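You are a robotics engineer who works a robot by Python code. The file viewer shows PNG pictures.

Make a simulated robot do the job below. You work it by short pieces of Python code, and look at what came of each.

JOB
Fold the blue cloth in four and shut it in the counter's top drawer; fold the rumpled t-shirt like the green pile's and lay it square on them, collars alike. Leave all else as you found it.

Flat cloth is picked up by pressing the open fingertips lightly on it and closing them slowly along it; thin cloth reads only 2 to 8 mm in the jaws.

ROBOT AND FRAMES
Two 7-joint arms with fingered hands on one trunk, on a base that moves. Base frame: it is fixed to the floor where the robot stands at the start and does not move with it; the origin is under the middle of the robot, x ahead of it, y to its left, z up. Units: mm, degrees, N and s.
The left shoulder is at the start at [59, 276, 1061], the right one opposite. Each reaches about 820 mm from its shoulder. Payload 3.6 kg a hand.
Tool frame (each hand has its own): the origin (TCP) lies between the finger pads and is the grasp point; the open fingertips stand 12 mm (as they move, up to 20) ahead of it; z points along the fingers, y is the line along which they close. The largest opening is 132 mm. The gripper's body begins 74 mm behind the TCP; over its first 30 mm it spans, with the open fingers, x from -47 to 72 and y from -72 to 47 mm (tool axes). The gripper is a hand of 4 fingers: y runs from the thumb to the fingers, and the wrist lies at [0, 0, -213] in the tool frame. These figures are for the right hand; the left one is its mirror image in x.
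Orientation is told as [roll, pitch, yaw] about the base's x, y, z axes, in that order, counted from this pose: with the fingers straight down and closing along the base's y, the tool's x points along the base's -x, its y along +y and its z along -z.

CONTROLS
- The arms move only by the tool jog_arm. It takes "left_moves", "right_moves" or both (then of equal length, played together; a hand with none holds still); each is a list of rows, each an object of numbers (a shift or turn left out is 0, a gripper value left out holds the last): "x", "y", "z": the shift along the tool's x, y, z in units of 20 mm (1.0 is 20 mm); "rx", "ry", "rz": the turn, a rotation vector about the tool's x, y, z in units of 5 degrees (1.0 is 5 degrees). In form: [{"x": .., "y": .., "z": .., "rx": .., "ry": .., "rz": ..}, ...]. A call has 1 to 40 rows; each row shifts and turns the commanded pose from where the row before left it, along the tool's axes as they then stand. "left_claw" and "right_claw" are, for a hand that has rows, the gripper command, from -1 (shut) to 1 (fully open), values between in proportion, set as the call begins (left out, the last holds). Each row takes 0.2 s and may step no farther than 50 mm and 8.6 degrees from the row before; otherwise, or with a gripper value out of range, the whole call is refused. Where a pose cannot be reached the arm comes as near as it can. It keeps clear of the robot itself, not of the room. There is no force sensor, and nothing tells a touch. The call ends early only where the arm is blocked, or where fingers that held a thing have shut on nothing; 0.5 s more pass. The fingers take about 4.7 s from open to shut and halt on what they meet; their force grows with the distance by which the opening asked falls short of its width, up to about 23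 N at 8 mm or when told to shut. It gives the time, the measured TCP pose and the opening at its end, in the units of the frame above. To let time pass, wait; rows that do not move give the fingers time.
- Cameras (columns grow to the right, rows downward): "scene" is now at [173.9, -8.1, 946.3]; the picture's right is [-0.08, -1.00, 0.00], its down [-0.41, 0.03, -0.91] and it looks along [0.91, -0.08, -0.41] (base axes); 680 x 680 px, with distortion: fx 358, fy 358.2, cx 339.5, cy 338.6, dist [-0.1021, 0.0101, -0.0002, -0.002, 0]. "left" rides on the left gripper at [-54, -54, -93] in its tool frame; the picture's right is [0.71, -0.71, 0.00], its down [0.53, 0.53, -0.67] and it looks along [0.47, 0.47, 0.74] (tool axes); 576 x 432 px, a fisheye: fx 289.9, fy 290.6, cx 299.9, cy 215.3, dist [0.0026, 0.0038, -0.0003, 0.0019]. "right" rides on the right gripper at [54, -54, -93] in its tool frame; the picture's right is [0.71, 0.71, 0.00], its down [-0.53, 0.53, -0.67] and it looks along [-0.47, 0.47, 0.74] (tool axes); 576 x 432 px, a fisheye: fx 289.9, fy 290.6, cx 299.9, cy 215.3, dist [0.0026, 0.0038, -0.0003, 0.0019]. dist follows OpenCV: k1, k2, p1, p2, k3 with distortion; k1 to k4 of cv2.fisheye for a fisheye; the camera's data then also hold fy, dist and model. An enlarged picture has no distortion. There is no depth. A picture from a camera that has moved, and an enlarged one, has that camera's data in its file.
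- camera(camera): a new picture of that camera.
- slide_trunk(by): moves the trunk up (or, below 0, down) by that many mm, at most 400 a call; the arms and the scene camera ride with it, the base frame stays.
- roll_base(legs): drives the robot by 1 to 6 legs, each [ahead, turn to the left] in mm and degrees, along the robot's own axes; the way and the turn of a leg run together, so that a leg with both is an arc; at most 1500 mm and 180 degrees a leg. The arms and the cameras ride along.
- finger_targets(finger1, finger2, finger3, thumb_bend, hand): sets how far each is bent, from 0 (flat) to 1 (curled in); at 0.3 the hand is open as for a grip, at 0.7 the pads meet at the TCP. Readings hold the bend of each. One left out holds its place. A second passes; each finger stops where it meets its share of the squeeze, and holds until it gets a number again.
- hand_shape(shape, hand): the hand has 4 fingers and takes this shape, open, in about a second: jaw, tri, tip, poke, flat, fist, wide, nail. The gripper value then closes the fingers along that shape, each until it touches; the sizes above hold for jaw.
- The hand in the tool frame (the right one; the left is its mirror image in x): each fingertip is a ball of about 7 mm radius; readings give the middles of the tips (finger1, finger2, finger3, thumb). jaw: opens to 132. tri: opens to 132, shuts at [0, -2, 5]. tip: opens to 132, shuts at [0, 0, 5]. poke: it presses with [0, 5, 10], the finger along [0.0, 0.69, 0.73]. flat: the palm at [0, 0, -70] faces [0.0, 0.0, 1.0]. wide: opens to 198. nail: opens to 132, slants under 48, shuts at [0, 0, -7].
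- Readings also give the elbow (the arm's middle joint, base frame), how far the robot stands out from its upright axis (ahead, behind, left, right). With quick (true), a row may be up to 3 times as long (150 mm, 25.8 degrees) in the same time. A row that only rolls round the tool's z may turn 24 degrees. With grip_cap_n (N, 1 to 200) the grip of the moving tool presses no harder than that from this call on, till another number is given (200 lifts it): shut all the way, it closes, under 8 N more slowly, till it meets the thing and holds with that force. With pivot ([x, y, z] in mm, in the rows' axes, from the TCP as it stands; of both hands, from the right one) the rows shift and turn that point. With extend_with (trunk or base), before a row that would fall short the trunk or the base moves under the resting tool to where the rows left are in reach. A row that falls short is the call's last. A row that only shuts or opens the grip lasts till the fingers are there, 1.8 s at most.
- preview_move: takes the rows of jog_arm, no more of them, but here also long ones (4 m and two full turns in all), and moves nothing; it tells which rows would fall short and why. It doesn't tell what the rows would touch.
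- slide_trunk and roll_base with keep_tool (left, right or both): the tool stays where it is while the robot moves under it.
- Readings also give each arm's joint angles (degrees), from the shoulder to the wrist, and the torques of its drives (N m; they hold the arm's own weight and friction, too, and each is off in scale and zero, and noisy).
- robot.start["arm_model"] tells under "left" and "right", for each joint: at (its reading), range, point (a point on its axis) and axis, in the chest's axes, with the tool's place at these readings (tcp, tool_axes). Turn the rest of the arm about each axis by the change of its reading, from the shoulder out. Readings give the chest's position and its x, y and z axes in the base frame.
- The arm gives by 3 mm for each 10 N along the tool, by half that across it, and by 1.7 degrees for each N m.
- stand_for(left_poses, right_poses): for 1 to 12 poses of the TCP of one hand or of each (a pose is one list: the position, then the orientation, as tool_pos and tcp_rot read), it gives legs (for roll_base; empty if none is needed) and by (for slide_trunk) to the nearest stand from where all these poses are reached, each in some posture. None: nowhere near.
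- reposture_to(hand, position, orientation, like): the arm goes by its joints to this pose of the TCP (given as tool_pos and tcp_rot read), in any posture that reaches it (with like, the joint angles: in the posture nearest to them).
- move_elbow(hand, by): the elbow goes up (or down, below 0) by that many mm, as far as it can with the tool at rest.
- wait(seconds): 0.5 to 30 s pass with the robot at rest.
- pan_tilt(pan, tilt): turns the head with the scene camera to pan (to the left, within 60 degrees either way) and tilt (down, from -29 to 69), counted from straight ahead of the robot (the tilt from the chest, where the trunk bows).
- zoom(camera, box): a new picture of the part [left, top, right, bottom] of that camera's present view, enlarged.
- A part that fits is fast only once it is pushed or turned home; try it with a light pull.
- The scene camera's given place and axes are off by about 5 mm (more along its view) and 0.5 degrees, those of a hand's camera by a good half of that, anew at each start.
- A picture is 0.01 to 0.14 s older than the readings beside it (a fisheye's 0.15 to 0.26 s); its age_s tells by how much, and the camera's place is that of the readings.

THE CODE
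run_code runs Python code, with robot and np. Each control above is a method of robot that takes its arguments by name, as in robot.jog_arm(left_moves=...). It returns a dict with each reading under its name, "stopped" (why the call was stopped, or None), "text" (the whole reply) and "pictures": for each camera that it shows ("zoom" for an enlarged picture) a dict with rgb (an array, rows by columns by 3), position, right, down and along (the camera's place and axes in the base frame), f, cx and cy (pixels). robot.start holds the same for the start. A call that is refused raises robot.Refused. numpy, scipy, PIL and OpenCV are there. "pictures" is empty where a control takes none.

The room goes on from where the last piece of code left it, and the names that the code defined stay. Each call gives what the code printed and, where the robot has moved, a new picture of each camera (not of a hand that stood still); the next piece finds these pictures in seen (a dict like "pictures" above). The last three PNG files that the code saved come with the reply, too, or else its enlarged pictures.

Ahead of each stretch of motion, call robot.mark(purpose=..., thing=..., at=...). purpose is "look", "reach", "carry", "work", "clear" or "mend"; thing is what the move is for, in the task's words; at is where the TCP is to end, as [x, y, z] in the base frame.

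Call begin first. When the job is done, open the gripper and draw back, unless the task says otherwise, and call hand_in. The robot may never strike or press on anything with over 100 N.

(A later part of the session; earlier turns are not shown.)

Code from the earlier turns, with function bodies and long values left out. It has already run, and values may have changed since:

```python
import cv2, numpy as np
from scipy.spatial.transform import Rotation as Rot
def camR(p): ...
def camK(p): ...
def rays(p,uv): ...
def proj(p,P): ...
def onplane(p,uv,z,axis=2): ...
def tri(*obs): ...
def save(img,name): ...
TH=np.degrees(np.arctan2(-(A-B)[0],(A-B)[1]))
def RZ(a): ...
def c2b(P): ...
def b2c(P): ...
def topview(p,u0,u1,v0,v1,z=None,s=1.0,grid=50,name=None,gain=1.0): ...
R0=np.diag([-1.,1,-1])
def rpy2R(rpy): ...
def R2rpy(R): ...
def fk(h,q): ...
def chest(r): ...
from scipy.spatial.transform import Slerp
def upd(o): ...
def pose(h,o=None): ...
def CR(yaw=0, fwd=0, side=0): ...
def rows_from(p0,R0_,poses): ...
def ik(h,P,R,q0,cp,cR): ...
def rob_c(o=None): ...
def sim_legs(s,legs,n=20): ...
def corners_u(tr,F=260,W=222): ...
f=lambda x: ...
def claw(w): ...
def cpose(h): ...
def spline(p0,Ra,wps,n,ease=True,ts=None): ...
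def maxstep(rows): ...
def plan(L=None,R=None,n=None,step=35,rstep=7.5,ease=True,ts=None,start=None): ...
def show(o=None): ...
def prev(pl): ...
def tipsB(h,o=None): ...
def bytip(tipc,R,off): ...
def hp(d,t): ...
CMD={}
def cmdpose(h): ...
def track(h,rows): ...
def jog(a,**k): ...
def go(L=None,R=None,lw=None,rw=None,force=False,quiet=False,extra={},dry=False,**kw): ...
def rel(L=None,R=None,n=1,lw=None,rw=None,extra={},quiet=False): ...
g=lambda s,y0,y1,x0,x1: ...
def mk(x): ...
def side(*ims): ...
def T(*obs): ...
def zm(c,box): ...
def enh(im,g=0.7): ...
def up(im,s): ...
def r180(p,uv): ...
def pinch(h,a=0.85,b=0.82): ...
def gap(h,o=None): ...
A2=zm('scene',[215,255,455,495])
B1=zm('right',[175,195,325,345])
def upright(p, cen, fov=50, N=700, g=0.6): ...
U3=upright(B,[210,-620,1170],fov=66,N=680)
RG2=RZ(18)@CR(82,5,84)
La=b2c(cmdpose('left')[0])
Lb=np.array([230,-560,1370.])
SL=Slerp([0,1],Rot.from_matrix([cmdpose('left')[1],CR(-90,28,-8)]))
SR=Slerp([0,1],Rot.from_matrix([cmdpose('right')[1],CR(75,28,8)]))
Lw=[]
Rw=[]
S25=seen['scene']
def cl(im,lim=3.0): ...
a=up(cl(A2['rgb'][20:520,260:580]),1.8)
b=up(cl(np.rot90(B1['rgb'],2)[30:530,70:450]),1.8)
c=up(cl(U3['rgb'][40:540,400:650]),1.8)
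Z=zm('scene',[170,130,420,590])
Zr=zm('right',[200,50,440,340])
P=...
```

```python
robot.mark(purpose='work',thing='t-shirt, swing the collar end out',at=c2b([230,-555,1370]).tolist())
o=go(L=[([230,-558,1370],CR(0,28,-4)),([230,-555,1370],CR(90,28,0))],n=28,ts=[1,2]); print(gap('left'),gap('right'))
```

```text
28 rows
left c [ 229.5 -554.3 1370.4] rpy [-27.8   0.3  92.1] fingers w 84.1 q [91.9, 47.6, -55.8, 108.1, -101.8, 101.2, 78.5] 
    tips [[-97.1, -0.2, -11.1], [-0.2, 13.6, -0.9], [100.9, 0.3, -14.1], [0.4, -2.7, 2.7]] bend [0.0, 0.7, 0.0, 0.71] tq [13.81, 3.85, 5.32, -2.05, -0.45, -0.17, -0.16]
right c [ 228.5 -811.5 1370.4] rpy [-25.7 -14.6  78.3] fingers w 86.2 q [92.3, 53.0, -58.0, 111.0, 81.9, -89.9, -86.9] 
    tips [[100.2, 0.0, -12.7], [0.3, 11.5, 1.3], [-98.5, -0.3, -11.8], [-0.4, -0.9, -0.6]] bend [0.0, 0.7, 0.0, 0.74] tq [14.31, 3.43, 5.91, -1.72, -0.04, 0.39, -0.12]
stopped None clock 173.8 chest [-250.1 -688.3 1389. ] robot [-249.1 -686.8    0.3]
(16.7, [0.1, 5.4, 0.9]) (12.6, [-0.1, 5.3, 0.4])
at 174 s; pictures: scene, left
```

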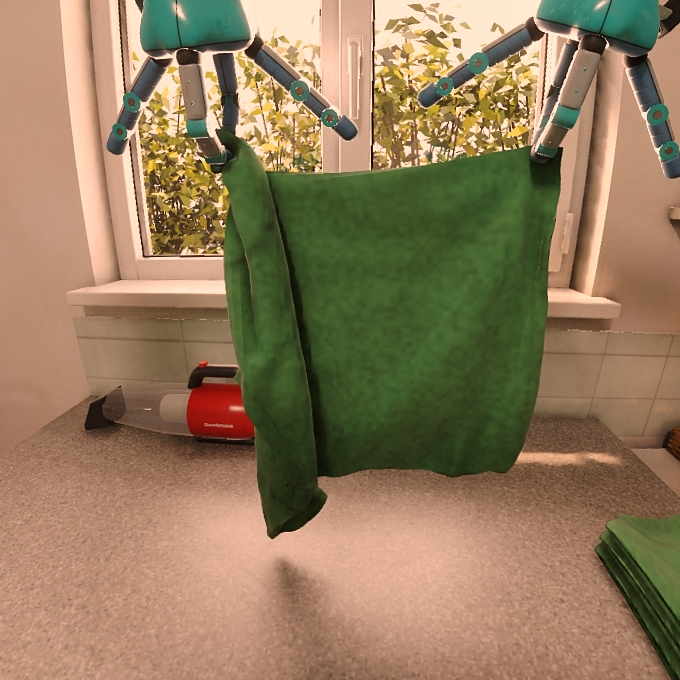

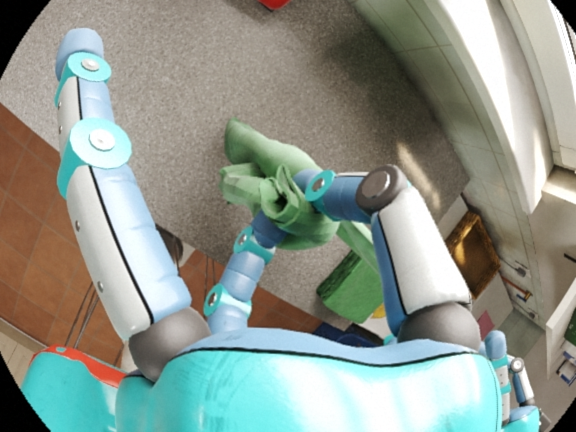

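```python
S26=seen['scene']; L26=seen['left']
A=zm('scene',[170,120,390,340]); A2b=zm('scene',[170,330,390,550]); C=zm('left',[200,100,360,260]); Zr=zm('right',[190,50,440,340])
save(side(np.vstack([enh(A['rgb'],0.55),enh(A2b['rgb'],0.55)])[:,100:560],np.vstack([enh(C['rgb'],1.0),enh(Zr['rgb'],0.8)])),'a.png')
```

```text
at 174 s; pictures: a.png
```

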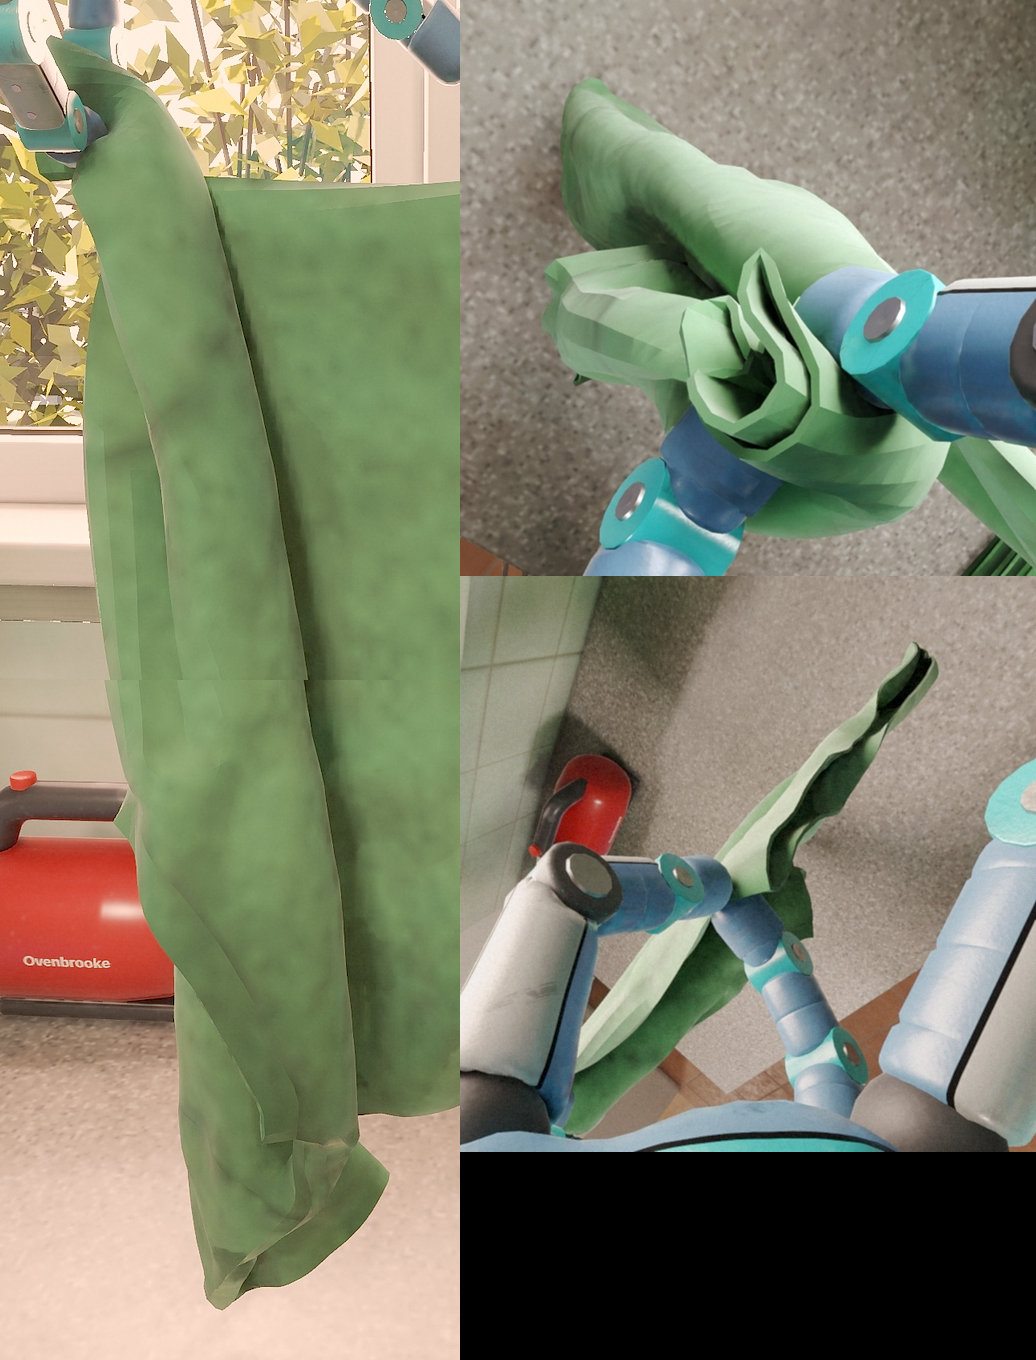

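```python
robot.mark(purpose='work',thing='t-shirt, lay it face down',at=c2b([400,-835,945]).tolist())
vL,vR=-572,-830
Lw=[([130,vL+8,1355],CR(90,22,-8)),([58,vL,1325],CR(90,14,-12)),([85,vL,1275],CR(90,16,-10)),([165,vL,1208],CR(90,20,-5)),([255,vL+3,1175],CR(90,25,0))]
Rw=[([125,vR+8,1350],CR(78,22,8)),([50,vR,1312],CR(80,14,12)),([75,vR,1260],CR(82,16,10)),([150,vR,1190],CR(85,20,5)),([232,vR,1155],CR(85,25,0))]
pl=go(L=Lw,R=Rw,n=24,dry=True)
```

```text
24 rows [(np.float64(26.82100869756278), np.float64(2.4461703520886404)), (np.float64(26.8552685705521), np.float64(2.2919797107914057))] ['every row is in reach']
at 174 s; pictures: scene
```

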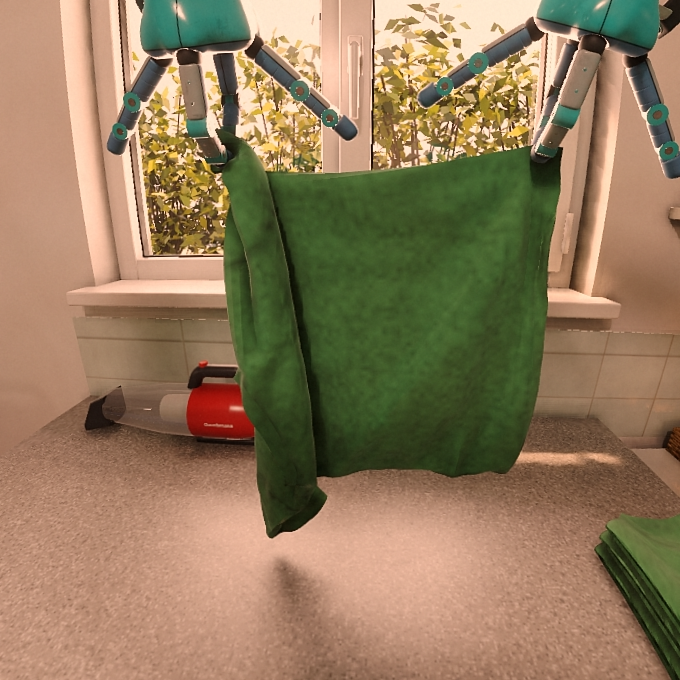

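```python
r=upd(robot.pan_tilt(pan=4,tilt=48))
Lw=[([130,vL+8,1355],CR(90,22,-8)),([50,vL,1315],CR(90,13,-12)),([70,vL,1262],CR(90,14,-11)),([112,vL,1218],CR(90,17,-8)),([185,vL,1185],CR(90,21,-4)),([260,vL+3,1157],CR(90,25,0))]
Rw=[([122,vR+8,1348],CR(78,22,8)),([42,vR,1305],CR(80,13,12)),([60,vR,1250],CR(82,14,11)),([100,vR,1205],CR(84,17,8)),([170,vR,1170],CR(85,21,4)),([240,vR,1140],CR(85,25,0))]
o=go(L=Lw,R=Rw,n=26); print(gap('left'),gap('right'))
```

```text
26 rows
left c [ 259.3 -568.  1156.6] rpy [-24.7   0.   92. ] fingers w 84.1 q [76.2, 40.4, -73.8, 103.4, -120.9, 82.2, 81.8] 
    tips [[-97.1, -0.2, -11.1], [0.9, 13.1, -0.2], [100.9, 0.3, -14.1], [-0.2, -1.6, 2.0]] bend [0.0, 0.69, 0.0, 0.71] tq [14.35, 4.19, 5.53, -0.41, -0.28, -0.06, -0.16]
right c [ 238.5 -830.7 1140.4] rpy [-25.   -2.1  85.4] fingers w 86.0 q [65.4, 43.1, -65.4, 110.6, 52.2, -87.3, -97.0] 
    tips [[100.2, 0.0, -12.7], [0.3, 11.5, 1.3], [-98.5, -0.3, -11.8], [-0.4, -0.9, -0.6]] bend [0.0, 0.7, 0.0, 0.75] tq [14.59, 4.31, 6.67, 0.73, -0.05, 0.26, -0.12]
stopped None clock 181.2 chest [-250.2 -688.6 1388.5] robot [-249.1 -686.8    0.3]
(14.9, [0.4, 5.8, 0.9]) (12.6, [-0.1, 5.3, 0.4])
at 181 s; pictures: scene, right, left
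```

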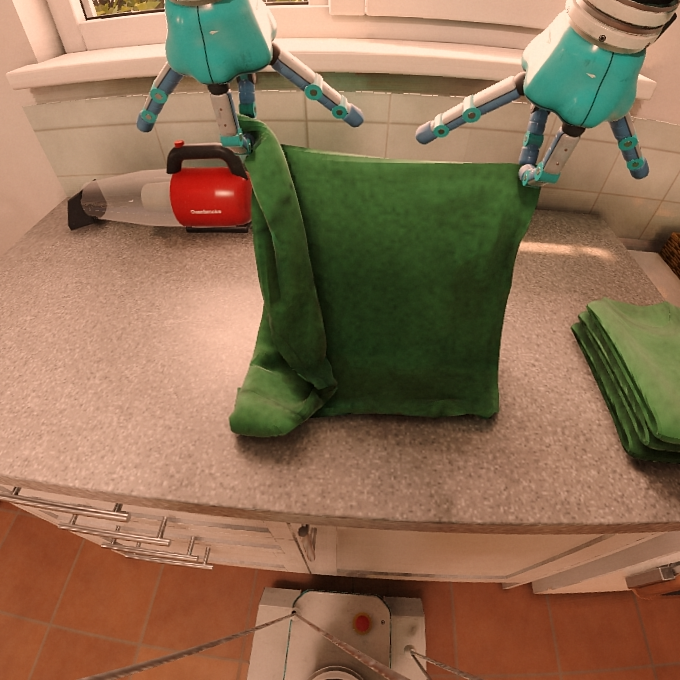

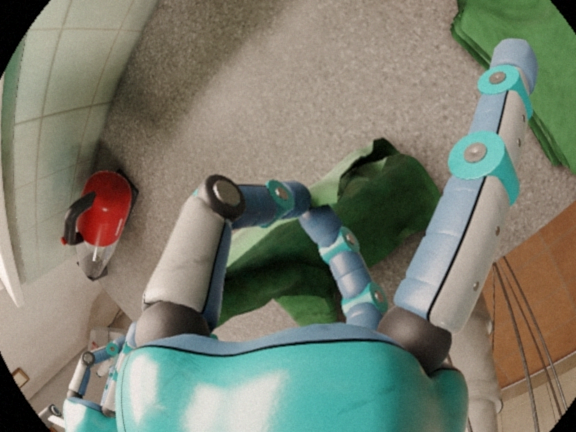

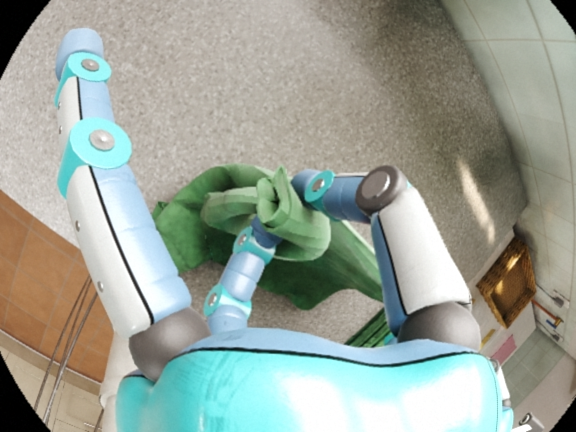

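```python
S27=seen['scene']; e=b2c(onplane(S27,[(497,416),(400,415),(310,417),(250,436),(230,420)],916)); print(e)
u0=e[0,0]; uf=u0+295; print(uf)
o=go(L=[([u0+215,-566,1130],CR(90,32))],R=[([u0+185,-830,1122],CR(85,32))],n=5,quiet=True)
r=upd(robot.slide_trunk(by=-85)); CMD.clear()
o=go(L=[([uf-10,-562,1005],CR(90,42)),([uf+30,-560,958],CR(90,50))],R=[([uf-45,-830,990],CR(85,40)),([uf-5,-830,945],CR(85,45))],n=9)
```

```text
[[ 112.7 -842.6  916. ]
 [ 107.9 -734.   916. ]
 [  98.6 -636.1  916. ]
 [  71.  -575.9  916. ]
 [  87.8 -549.7  916. ]]
407.68378665683196
9 rows
left c [ 436.2 -561.1  956.9] rpy [-49.6   0.3  89.8] fingers w 84.1 q [62.0, 20.7, -70.4, 57.3, -159.6, 48.2, 72.0] 
    tips [[-97.1, -0.2, -11.1], [-0.3, 13.3, -1.2], [100.9, 0.3, -14.1], [-0.5, -3.0, 2.1]] bend [0.0, 0.7, 0.0, 0.71] tq [15.46, 4.3, 4.74, 0.66, -0.47, -0.16, -0.12]
right c [ 402.  -829.5  943.3] rpy [-44.8  -3.4  86.4] fingers w 86.0 q [61.8, 27.1, -75.4, 68.1, 25.5, -53.2, -99.7] 
    tips [[100.2, 0.0, -12.7], [0.3, 11.5, 1.3], [-98.5, -0.3, -11.8], [-0.4, -0.9, -0.6]] bend [0.0, 0.7, 0.0, 0.75] tq [17.06, 3.62, 5.17, 0.78, -0.12, 0.36, -0.13]
stopped None clock 190.0 chest [-249.4 -688.3 1303. ] robot [-249.1 -686.8    0.3]
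at 190 s; pictures: scene, right, left
```

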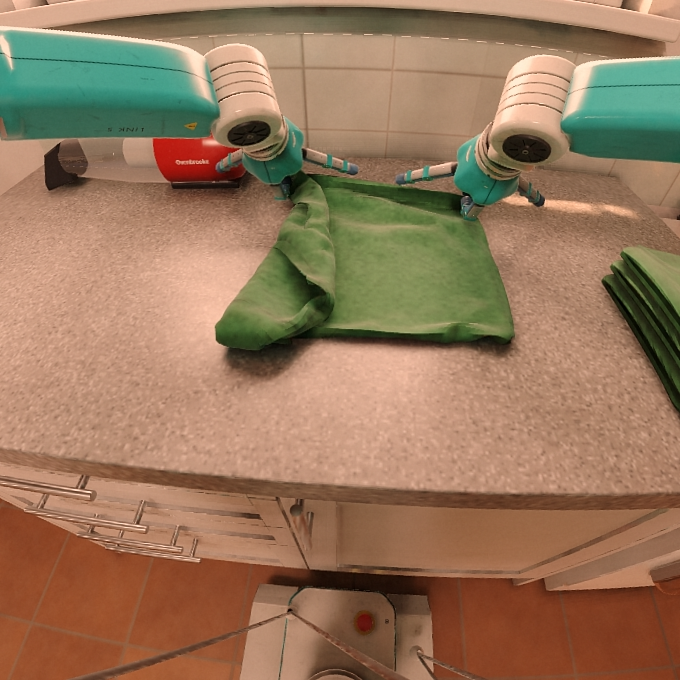

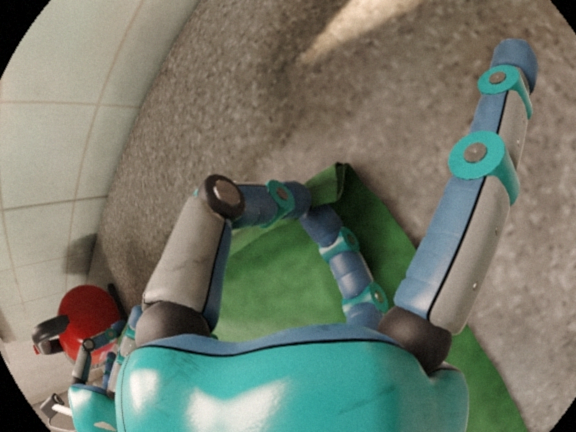

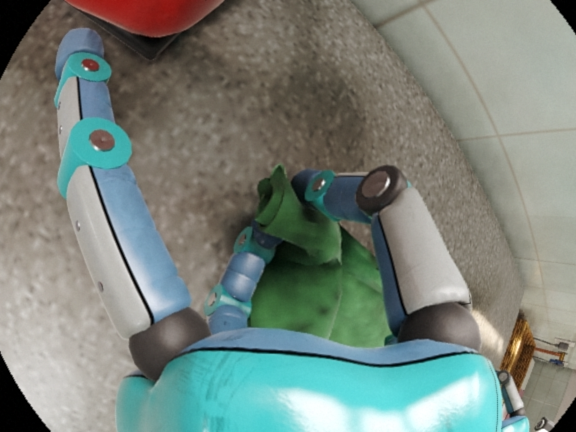

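```python
S28=seen['scene']; Z=zm('scene',[195,150,535,370])
save(topview(Z,40,480,-900,-440,z=918,s=2.2,grid=50,gain=1.5),'a.png')
Z2=zm('scene',[200,165,390,355]); save(enh(Z2['rgb'],0.6),'b.png')
```

```text
at 195 s; pictures: a.png, b.png
```

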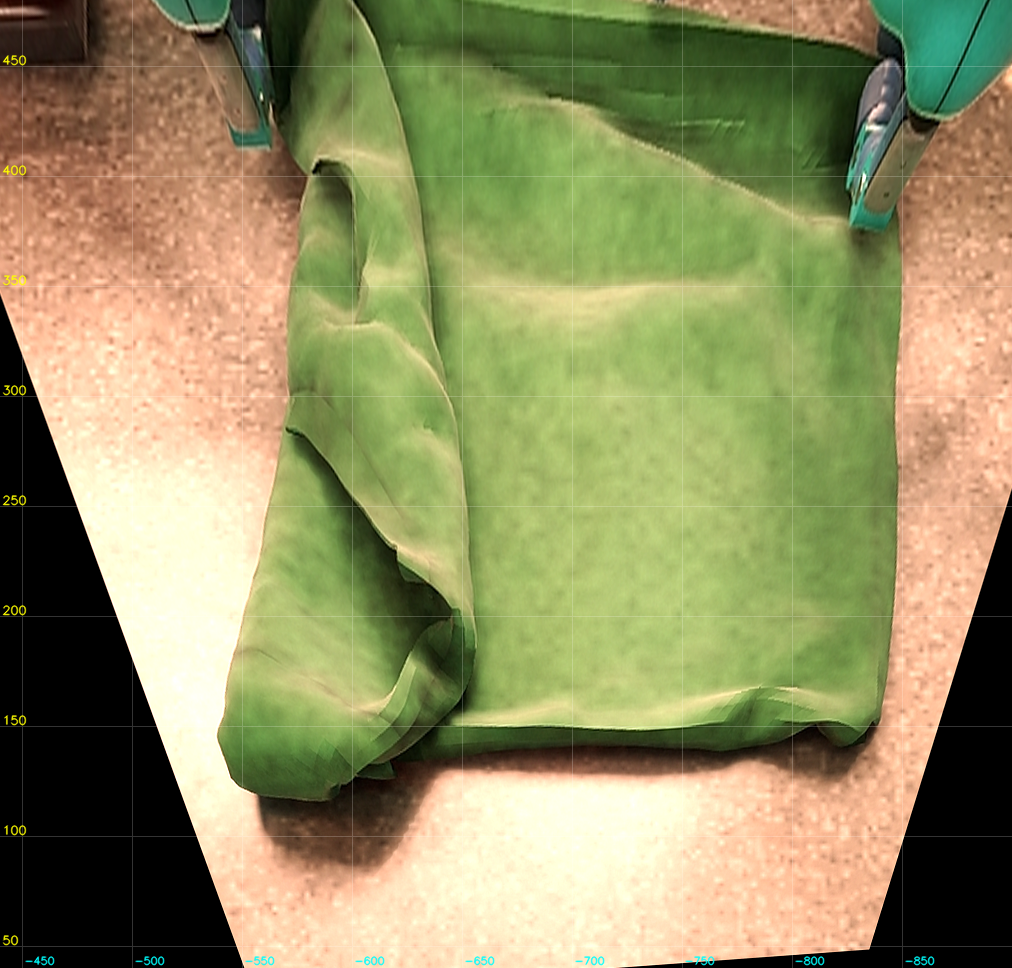

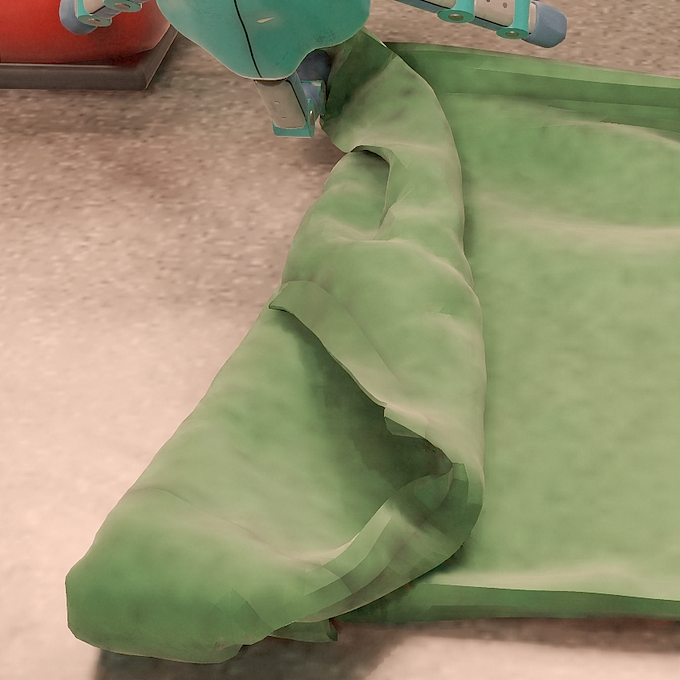

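```python
robot.mark(purpose='clear',thing='t-shirt',at=c2b([380,-830,1000]).tolist())
o=rel(L=[0,4,2],R=[3,-3,3],n=4,lw=30,rw=30,quiet=True)
robot.mark(purpose='reach',thing="t-shirt's collar",at=c2b([235,-585,945]).tolist())
o=go(L=[([420,-556,995],CR(90,45)),([320,-550,1040],CR(62,20,-10)),([228,-560,1015],CR(37,0,-15))],
     R=[([392,-835,985],CR(85,41)),([300,-850,1050],CR(85,18)),([190,-860,1080],CR(80,0))],lw=40,rw=40,n=15)
```

```text
15 rows
left c [ 228.  -560.3 1014. ] rpy [-12.1   9.5  35.9] tip w 37.6 q [66.2, 42.8, -67.4, 91.2, -94.5, 73.5, 4.9] 
    tips [[-96.6, -0.2, -8.3], [0.3, 25.7, 5.7], [96.1, -0.2, -9.1], [-0.2, -25.6, 4.8]] bend [0.05, 0.58, 0.05, 0.58] tq [13.48, 4.78, 5.32, 0.33, 0.0, -0.34, -0.05]
right c [ 189.8 -860.  1079.2] rpy [ 0.2  0.  79.8] tip w 40.5 q [69.8, 47.1, -62.2, 104.3, 82.9, -94.6, -100.6] 
    tips [[97.3, -0.1, -10.2], [0.0, 27.3, 5.3], [-97.4, 0.4, -9.3], [-0.2, -26.8, 5.5]] bend [0.04, 0.58, 0.05, 0.58] tq [15.04, 4.26, 5.73, -0.07, 0.31, 0.19, -0.18]
stopped None clock 199.2 chest [-249.5 -688.5 1303.9] robot [-249.1 -686.8    0.3]
at 199 s; pictures: scene, right, left
```

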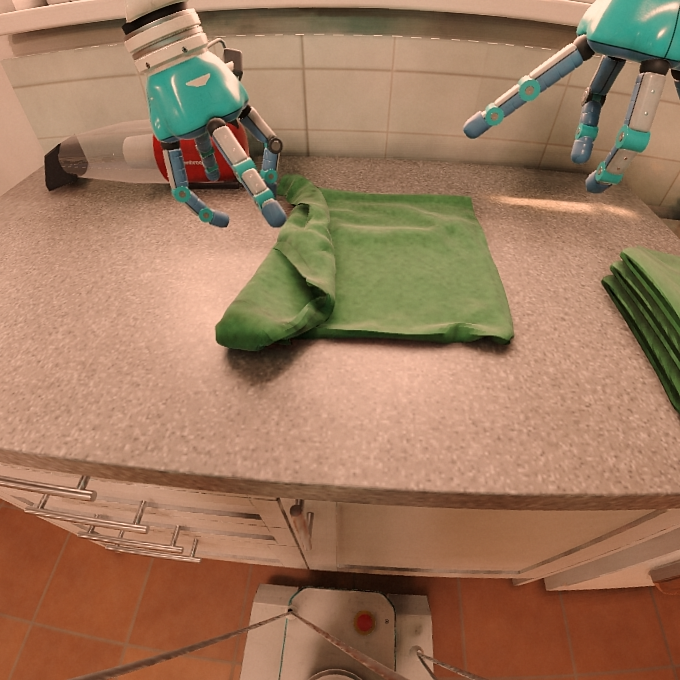

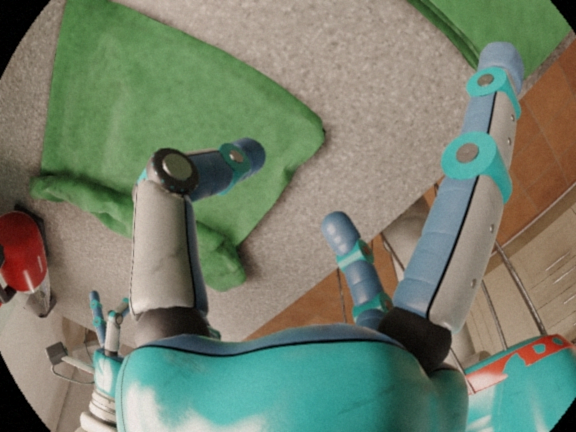

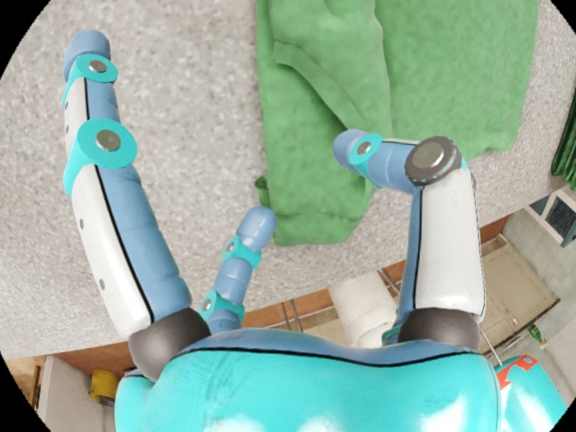

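```python
S29=seen['scene']; L29=seen['left']; R29=seen['right']
A=zm('scene',[200,165,390,355]); C=zm('left',[220,0,440,260])
def epi(pa,uv,pb,im,c,zs=range(905,976,10)):
    P=np.array([onplane(pa,[uv],z)[0] for z in zs]); q=proj(pb,P)
    for z,x in zip(zs,q): cv2.circle(im,(int(x[0]),int(x[1])),2,c,-1)
    return [(b2c(p).round().tolist(),x.round().tolist()) for p,x in zip(P,q)]
im=enh(C['rgb'],0.9).copy()
for uv,c in {(271,305):(255,0,0),(330,352):(0,0,255),(386,408):(255,255,0),(450,466):(255,0,255),(67,585):(0,255,255),(333,640):(255,255,255)}.items(): print(uv,epi(A,uv,C,im,c))
save(side(enh(A['rgb'],0.6),up(im,1.5)),'a.png')
```

```text
(271, 305) [([306.0, -565.0, 905.0], [95.0, 61.0]), ([291.0, -569.0, 915.0], [125.0, 121.0]), ([277.0, -574.0, 925.0], [155.0, 178.0]), ([262.0, -578.0, 935.0], [183.0, 233.0]), ([247.0, -582.0, 945.0], [211.0, 286.0]), ([232.0, -587.0, 955.0], [237.0, 337.0]), ([218.0, -591.0, 965.0], [263.0, 387.0]), ([203.0, -595.0, 975.0], [287.0, 434.0])]
(330, 352) [([278.0, -593.0, 905.0], [196.0, 154.0]), ([264.0, -596.0, 915.0], [218.0, 202.0]), ([250.0, -599.0, 925.0], [240.0, 248.0]), ([237.0, -602.0, 935.0], [261.0, 294.0]), ([223.0, -606.0, 945.0], [281.0, 338.0]), ([209.0, -609.0, 955.0], [301.0, 381.0]), ([196.0, -612.0, 965.0], [321.0, 424.0]), ([182.0, -616.0, 975.0], [340.0, 465.0])]
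(386, 408) [([247.0, -617.0, 905.0], [269.0, 235.0]), ([234.0, -620.0, 915.0], [286.0, 274.0]), ([222.0, -622.0, 925.0], [302.0, 312.0]), ([209.0, -625.0, 935.0], [318.0, 350.0]), ([197.0, -627.0, 945.0], [333.0, 387.0]), ([184.0, -629.0, 955.0], [349.0, 424.0]), ([171.0, -632.0, 965.0], [364.0, 460.0]), ([159.0, -634.0, 975.0], [379.0, 496.0])]
(450, 466) [([218.0, -643.0, 905.0], [327.0, 294.0]), ([206.0, -644.0, 915.0], [340.0, 326.0]), ([195.0, -646.0, 925.0], [352.0, 359.0]), ([183.0, -647.0, 935.0], [365.0, 391.0]), ([172.0, -649.0, 945.0], [377.0, 423.0]), ([160.0, -650.0, 955.0], [389.0, 455.0]), ([149.0, -652.0, 965.0], [401.0, 487.0]), ([137.0, -653.0, 975.0], [413.0, 519.0])]
(67, 585) [([155.0, -532.0, 905.0], [121.0, 471.0]), ([146.0, -538.0, 915.0], [139.0, 493.0]), ([137.0, -543.0, 925.0], [158.0, 516.0]), ([127.0, -549.0, 935.0], [176.0, 539.0]), ([118.0, -555.0, 945.0], [194.0, 562.0]), ([109.0, -560.0, 955.0], [213.0, 585.0]), ([100.0, -566.0, 965.0], [231.0, 608.0]), ([91.0, -571.0, 975.0], [250.0, 632.0])]
(333, 640) [([139.0, -617.0, 905.0], [280.0, 451.0]), ([130.0, -619.0, 915.0], [291.0, 473.0]), ([122.0, -621.0, 925.0], [303.0, 495.0]), ([113.0, -624.0, 935.0], [315.0, 517.0]), ([104.0, -626.0, 945.0], [327.0, 539.0]), ([96.0, -629.0, 955.0], [339.0, 562.0]), ([87.0, -631.0, 965.0], [352.0, 584.0]), ([79.0, -634.0, 975.0], [364.0, 607.0])]
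at 199 s; pictures: a.png
```

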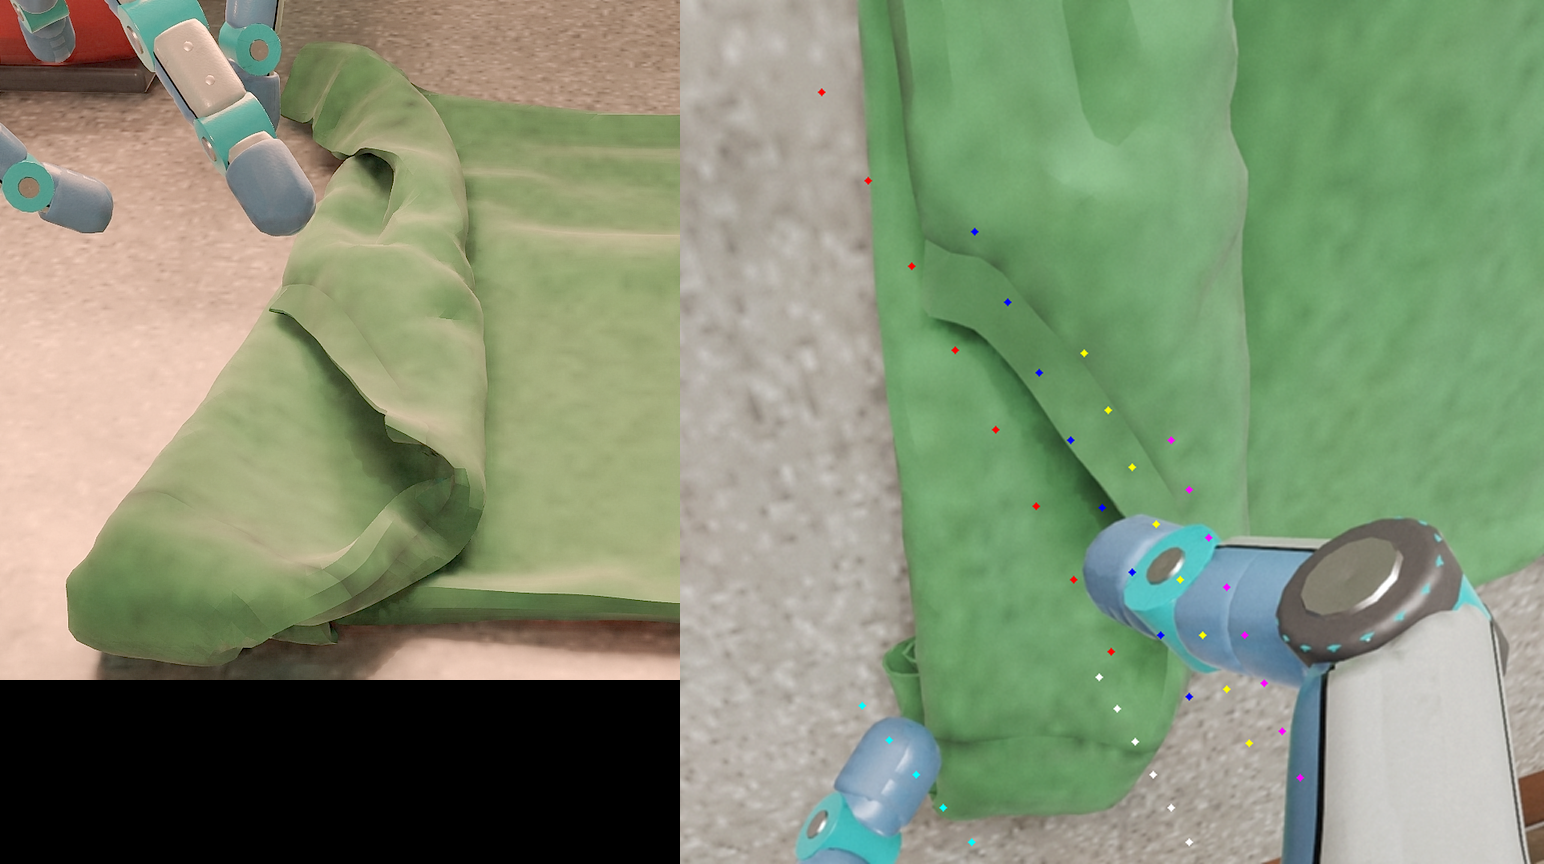

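```python
def CL(yaw,lean,dirn):
    # yaw, then lean the fingers toward the direction dirn (deg, counter frame)
    ax=np.array([np.sin(np.radians(dirn)),-np.cos(np.radians(dirn)),0])
    return RZ(TH)@Rot.from_rotvec(ax*np.radians(lean)).as_matrix()@RZ(yaw)@R0
RC=CL(40,42,-50); print(RZ(-TH)@RC[:,2])
dvec=np.array([np.cos(np.radians(-50)),np.sin(np.radians(-50)),0])
pc=np.array([221,-612,941.5])+11*dvec
o=go(L=[bytip(pc-32*dvec+[0,0,22],RC,[0,0,5]),bytip(pc-12*dvec+[0,0,2],RC,[0,0,5]),bytip(pc,RC,[0,0,5])],lw=24,n=11)
print(b2c(tipsB('left')))
a=zm('scene',[215,190,385,360]); b=zm('left',[170,70,420,320]); save(side(enh(a['rgb'],0.6),enh(b['rgb'],0.9)),'a.png')
```

```text
[ 0.4 -0.5 -0.7]
11 rows
left c [ 225.4 -618.   945.1] rpy [-42.1   0.3  39.9] tip w 24.1 q [45.7, 40.4, -66.5, 103.0, -139.1, 44.6, 25.3] 
    tips [[-93.9, 0.6, -8.1], [0.2, 17.9, 4.5], [93.2, 0.0, -6.0], [0.1, -19.8, 5.8]] bend [0.07, 0.63, 0.08, 0.62] tq [11.11, 3.43, 5.01, 1.79, -0.26, -0.52, -0.16]
right c [ 189.9 -859.9 1078.9] rpy [ 0.2  0.1 79.9] tip w 40.5 q [69.8, 47.1, -62.2, 104.2, 82.9, -94.5, -100.7] 
    tips [[97.3, -0.1, -10.2], [0.0, 27.3, 5.3], [-97.4, 0.4, -9.3], [-0.2, -26.8, 5.5]] bend [0.04, 0.58, 0.05, 0.58] tq [15.31, 4.16, 6.13, 0.6, 0.25, 0.25, -0.19]
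stopped None clock 201.8 chest [-249.8 -688.3 1303.9] robot [-249.1 -686.8    0.3]
[[ 293.7 -553.3  950.2]
 [ 218.6 -610.3  929.8]
 [ 151.3 -674.7  950. ]
 [ 237.2 -632.3  954.1]]
at 202 s; pictures: scene, left, a.png
```

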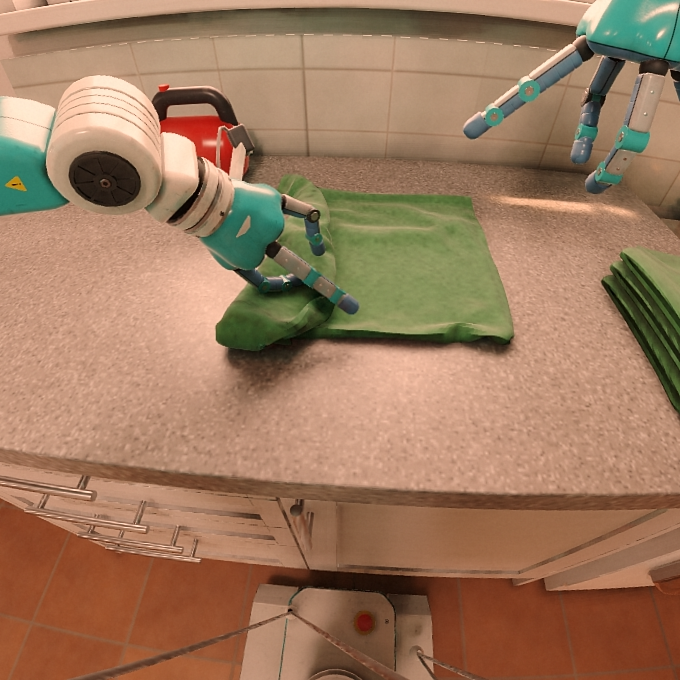

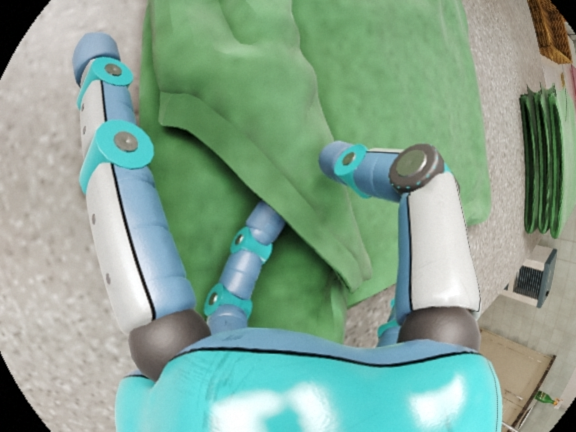

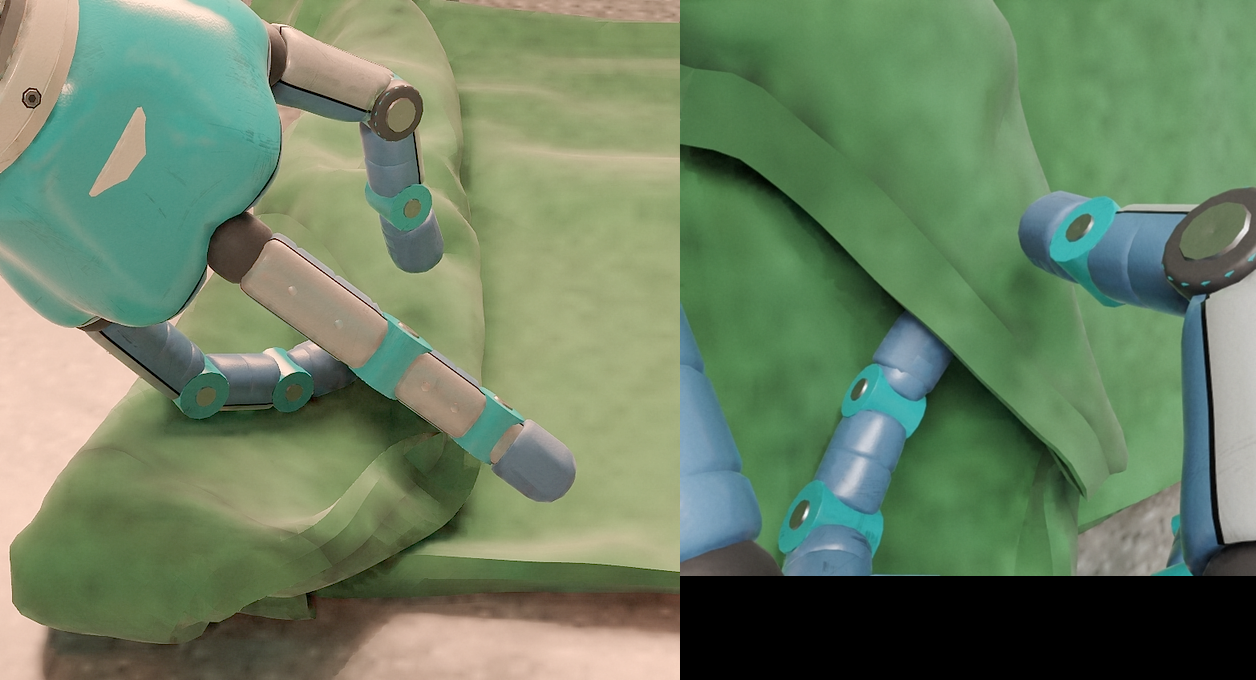

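```python
o=pinch('left'); print(gap('left'))
robot.mark(purpose='work',thing='t-shirt, pull the pleat out',at=c2b([275,-440,955]).tolist())
o=go(L=[([228,-606,975],CL(35,40,-55)),([250,-540,985],CL(18,38,-72)),([268,-470,970],CL(3,36,-87))],n=12); print(gap('left'))
```

```text
(14.2, [-0.1, 3.4, 1.3])
12 rows
left c [ 267.8 -470.7  968.3] rpy [-36.3   0.3   3.2] fingers w 85.9 q [54.2, 51.5, -63.9, 75.6, -70.5, 58.3, -67.2] 
    tips [[-99.7, -0.1, -12.7], [-0.2, 10.5, 1.6], [97.5, 0.6, -10.8], [-0.1, -2.5, 1.1]] bend [0.0, 0.7, 0.0, 0.69] tq [13.45, 6.87, 5.23, 0.61, 0.28, -0.29, -0.08]
right c [ 190.  -860.  1078.9] rpy [ 0.2  0.1 79.9] tip w 40.5 q [69.8, 47.1, -62.2, 104.2, 82.9, -94.5, -100.7] 
    tips [[97.3, -0.1, -10.2], [0.0, 27.3, 5.3], [-97.4, 0.4, -9.3], [-0.2, -26.8, 5.5]] bend [0.04, 0.58, 0.05, 0.58] tq [15.38, 3.81, 6.08, 0.17, 0.23, 0.23, -0.08]
stopped None clock 205.4 chest [-249.7 -688.4 1303.8] robot [-249.1 -686.8    0.3]
(13.0, [-0.2, 4.0, 1.4])
at 205 s; pictures: scene, left
```

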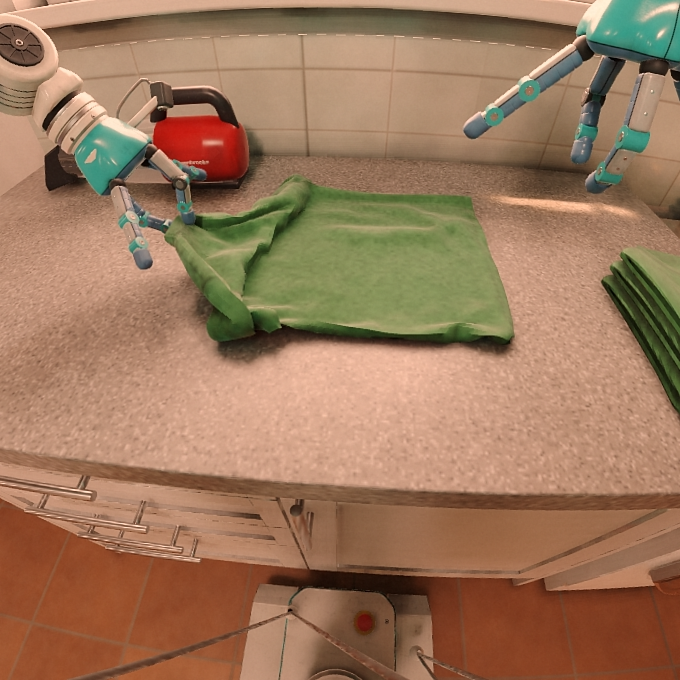

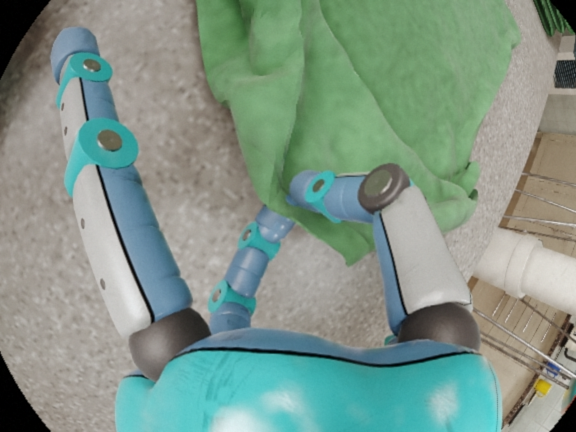

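```python
o=go(L=[([268,-425,955],CL(0,33,-90)),([268,-385,944],CL(0,30,-90))],n=8); print(gap('left'))
Z=zm('scene',[90,130,530,390]); save(topview(Z,60,500,-900,-330,z=918,s=2.0,grid=50,gain=1.5),'a.png')
Z2=zm('scene',[110,150,350,390]); save(enh(Z2['rgb'],0.6),'b.png')
```

```text
8 rows
left c [ 268.1 -385.7  942.6] rpy [-30.4   0.2  -0.1] fingers w 85.9 q [52.7, 53.8, -63.8, 66.4, -69.9, 65.0, -80.2] 
    tips [[-99.7, -0.1, -12.7], [-0.2, 10.5, 1.6], [97.5, 0.6, -10.8], [-0.1, -2.5, 1.1]] bend [0.0, 0.7, 0.0, 0.69] tq [13.18, 7.79, 4.96, 0.21, 0.31, -0.2, -0.11]
right c [ 190.  -860.  1078.9] rpy [ 0.2  0.1 79.9] tip w 40.5 q [69.8, 47.1, -62.2, 104.2, 82.9, -94.5, -100.7] 
    tips [[97.3, -0.1, -10.2], [0.0, 27.3, 5.3], [-97.4, 0.4, -9.3], [-0.2, -26.8, 5.5]] bend [0.04, 0.58, 0.05, 0.58] tq [15.34, 4.06, 6.18, 0.1, 0.22, 0.25, -0.09]
stopped None clock 208.1 chest [-249.7 -688.4 1303.8] robot [-249.1 -686.8    0.3]
(13.0, [-0.2, 4.0, 1.4])
at 208 s; pictures: scene, left, a.png, b.png
```

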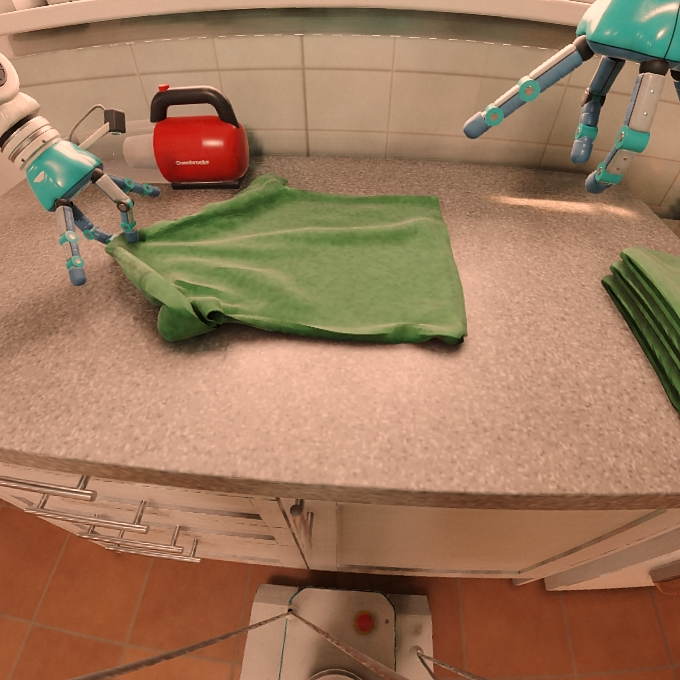

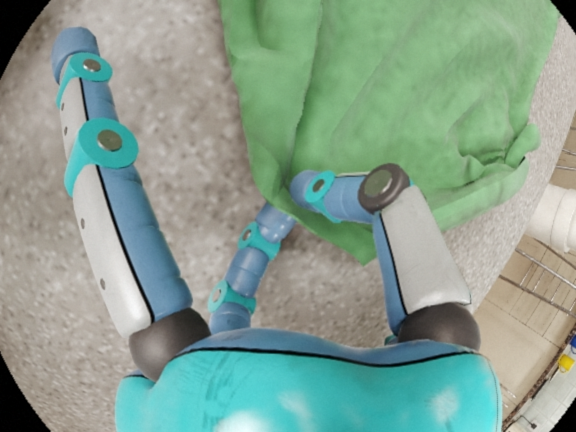

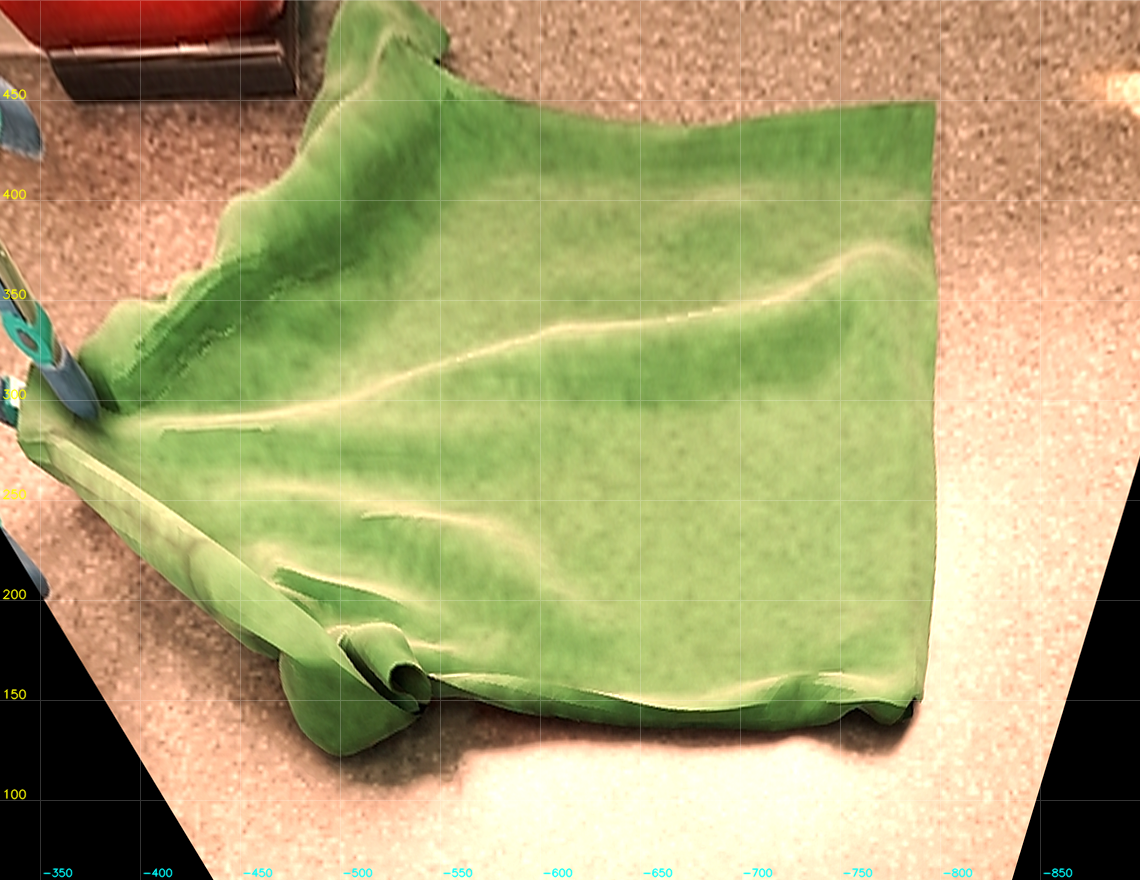

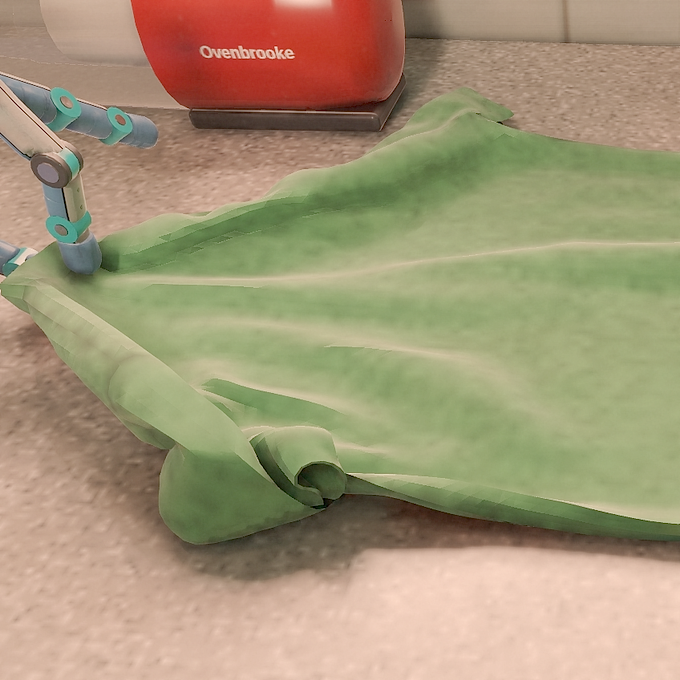

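```python
robot.mark(purpose='clear',thing="t-shirt's collar",at=c2b([262,-350,975]).tolist())
o=rel(L=[0,2,2],n=4,lw=28,quiet=True)
robot.mark(purpose='reach',thing="t-shirt's near sleeve and hem corner",at=c2b([140,-500,935]).tolist())
o=go(L=[([266,-360,955],CL(0,30,-90)),([215,-385,1005],CL(35,15,-70)),([120,-455,1010],CL(90,10,-45))],
     R=[([180,-850,1070],CR(80,0)),([160,-825,1040],CR(70,0)),([135,-805,1005],CR(60,0))],lw=40,n=15)
```

```text
15 rows
left c [ 119.8 -454.4 1009.5] rpy [-6.8  7.4 89.6] tip w 38.3 q [61.0, 67.1, -74.0, 126.6, -108.4, 69.8, 73.9] 
    tips [[-96.4, 0.2, -8.4], [-0.1, 26.8, 6.3], [96.1, 0.6, -8.9], [-0.2, -27.1, 4.4]] bend [0.05, 0.58, 0.05, 0.58] tq [11.22, 5.35, 5.22, 0.21, -0.09, -0.19, -0.16]
right c [ 134.2 -805.3 1004.5] rpy [ 0.2  0.5 60. ] tip w 40.5 q [63.2, 37.8, -67.7, 109.4, 72.4, -92.1, -68.9] 
    tips [[97.3, -0.1, -10.2], [0.0, 27.3, 5.3], [-97.4, 0.4, -9.3], [-0.2, -26.8, 5.5]] bend [0.04, 0.58, 0.05, 0.58] tq [14.26, 2.67, 5.8, 0.93, 0.25, 0.23, -0.13]
stopped None clock 213.5 chest [-249.8 -688.  1303.2] robot [-249.1 -686.8    0.3]
at 214 s; pictures: scene, right, left
```

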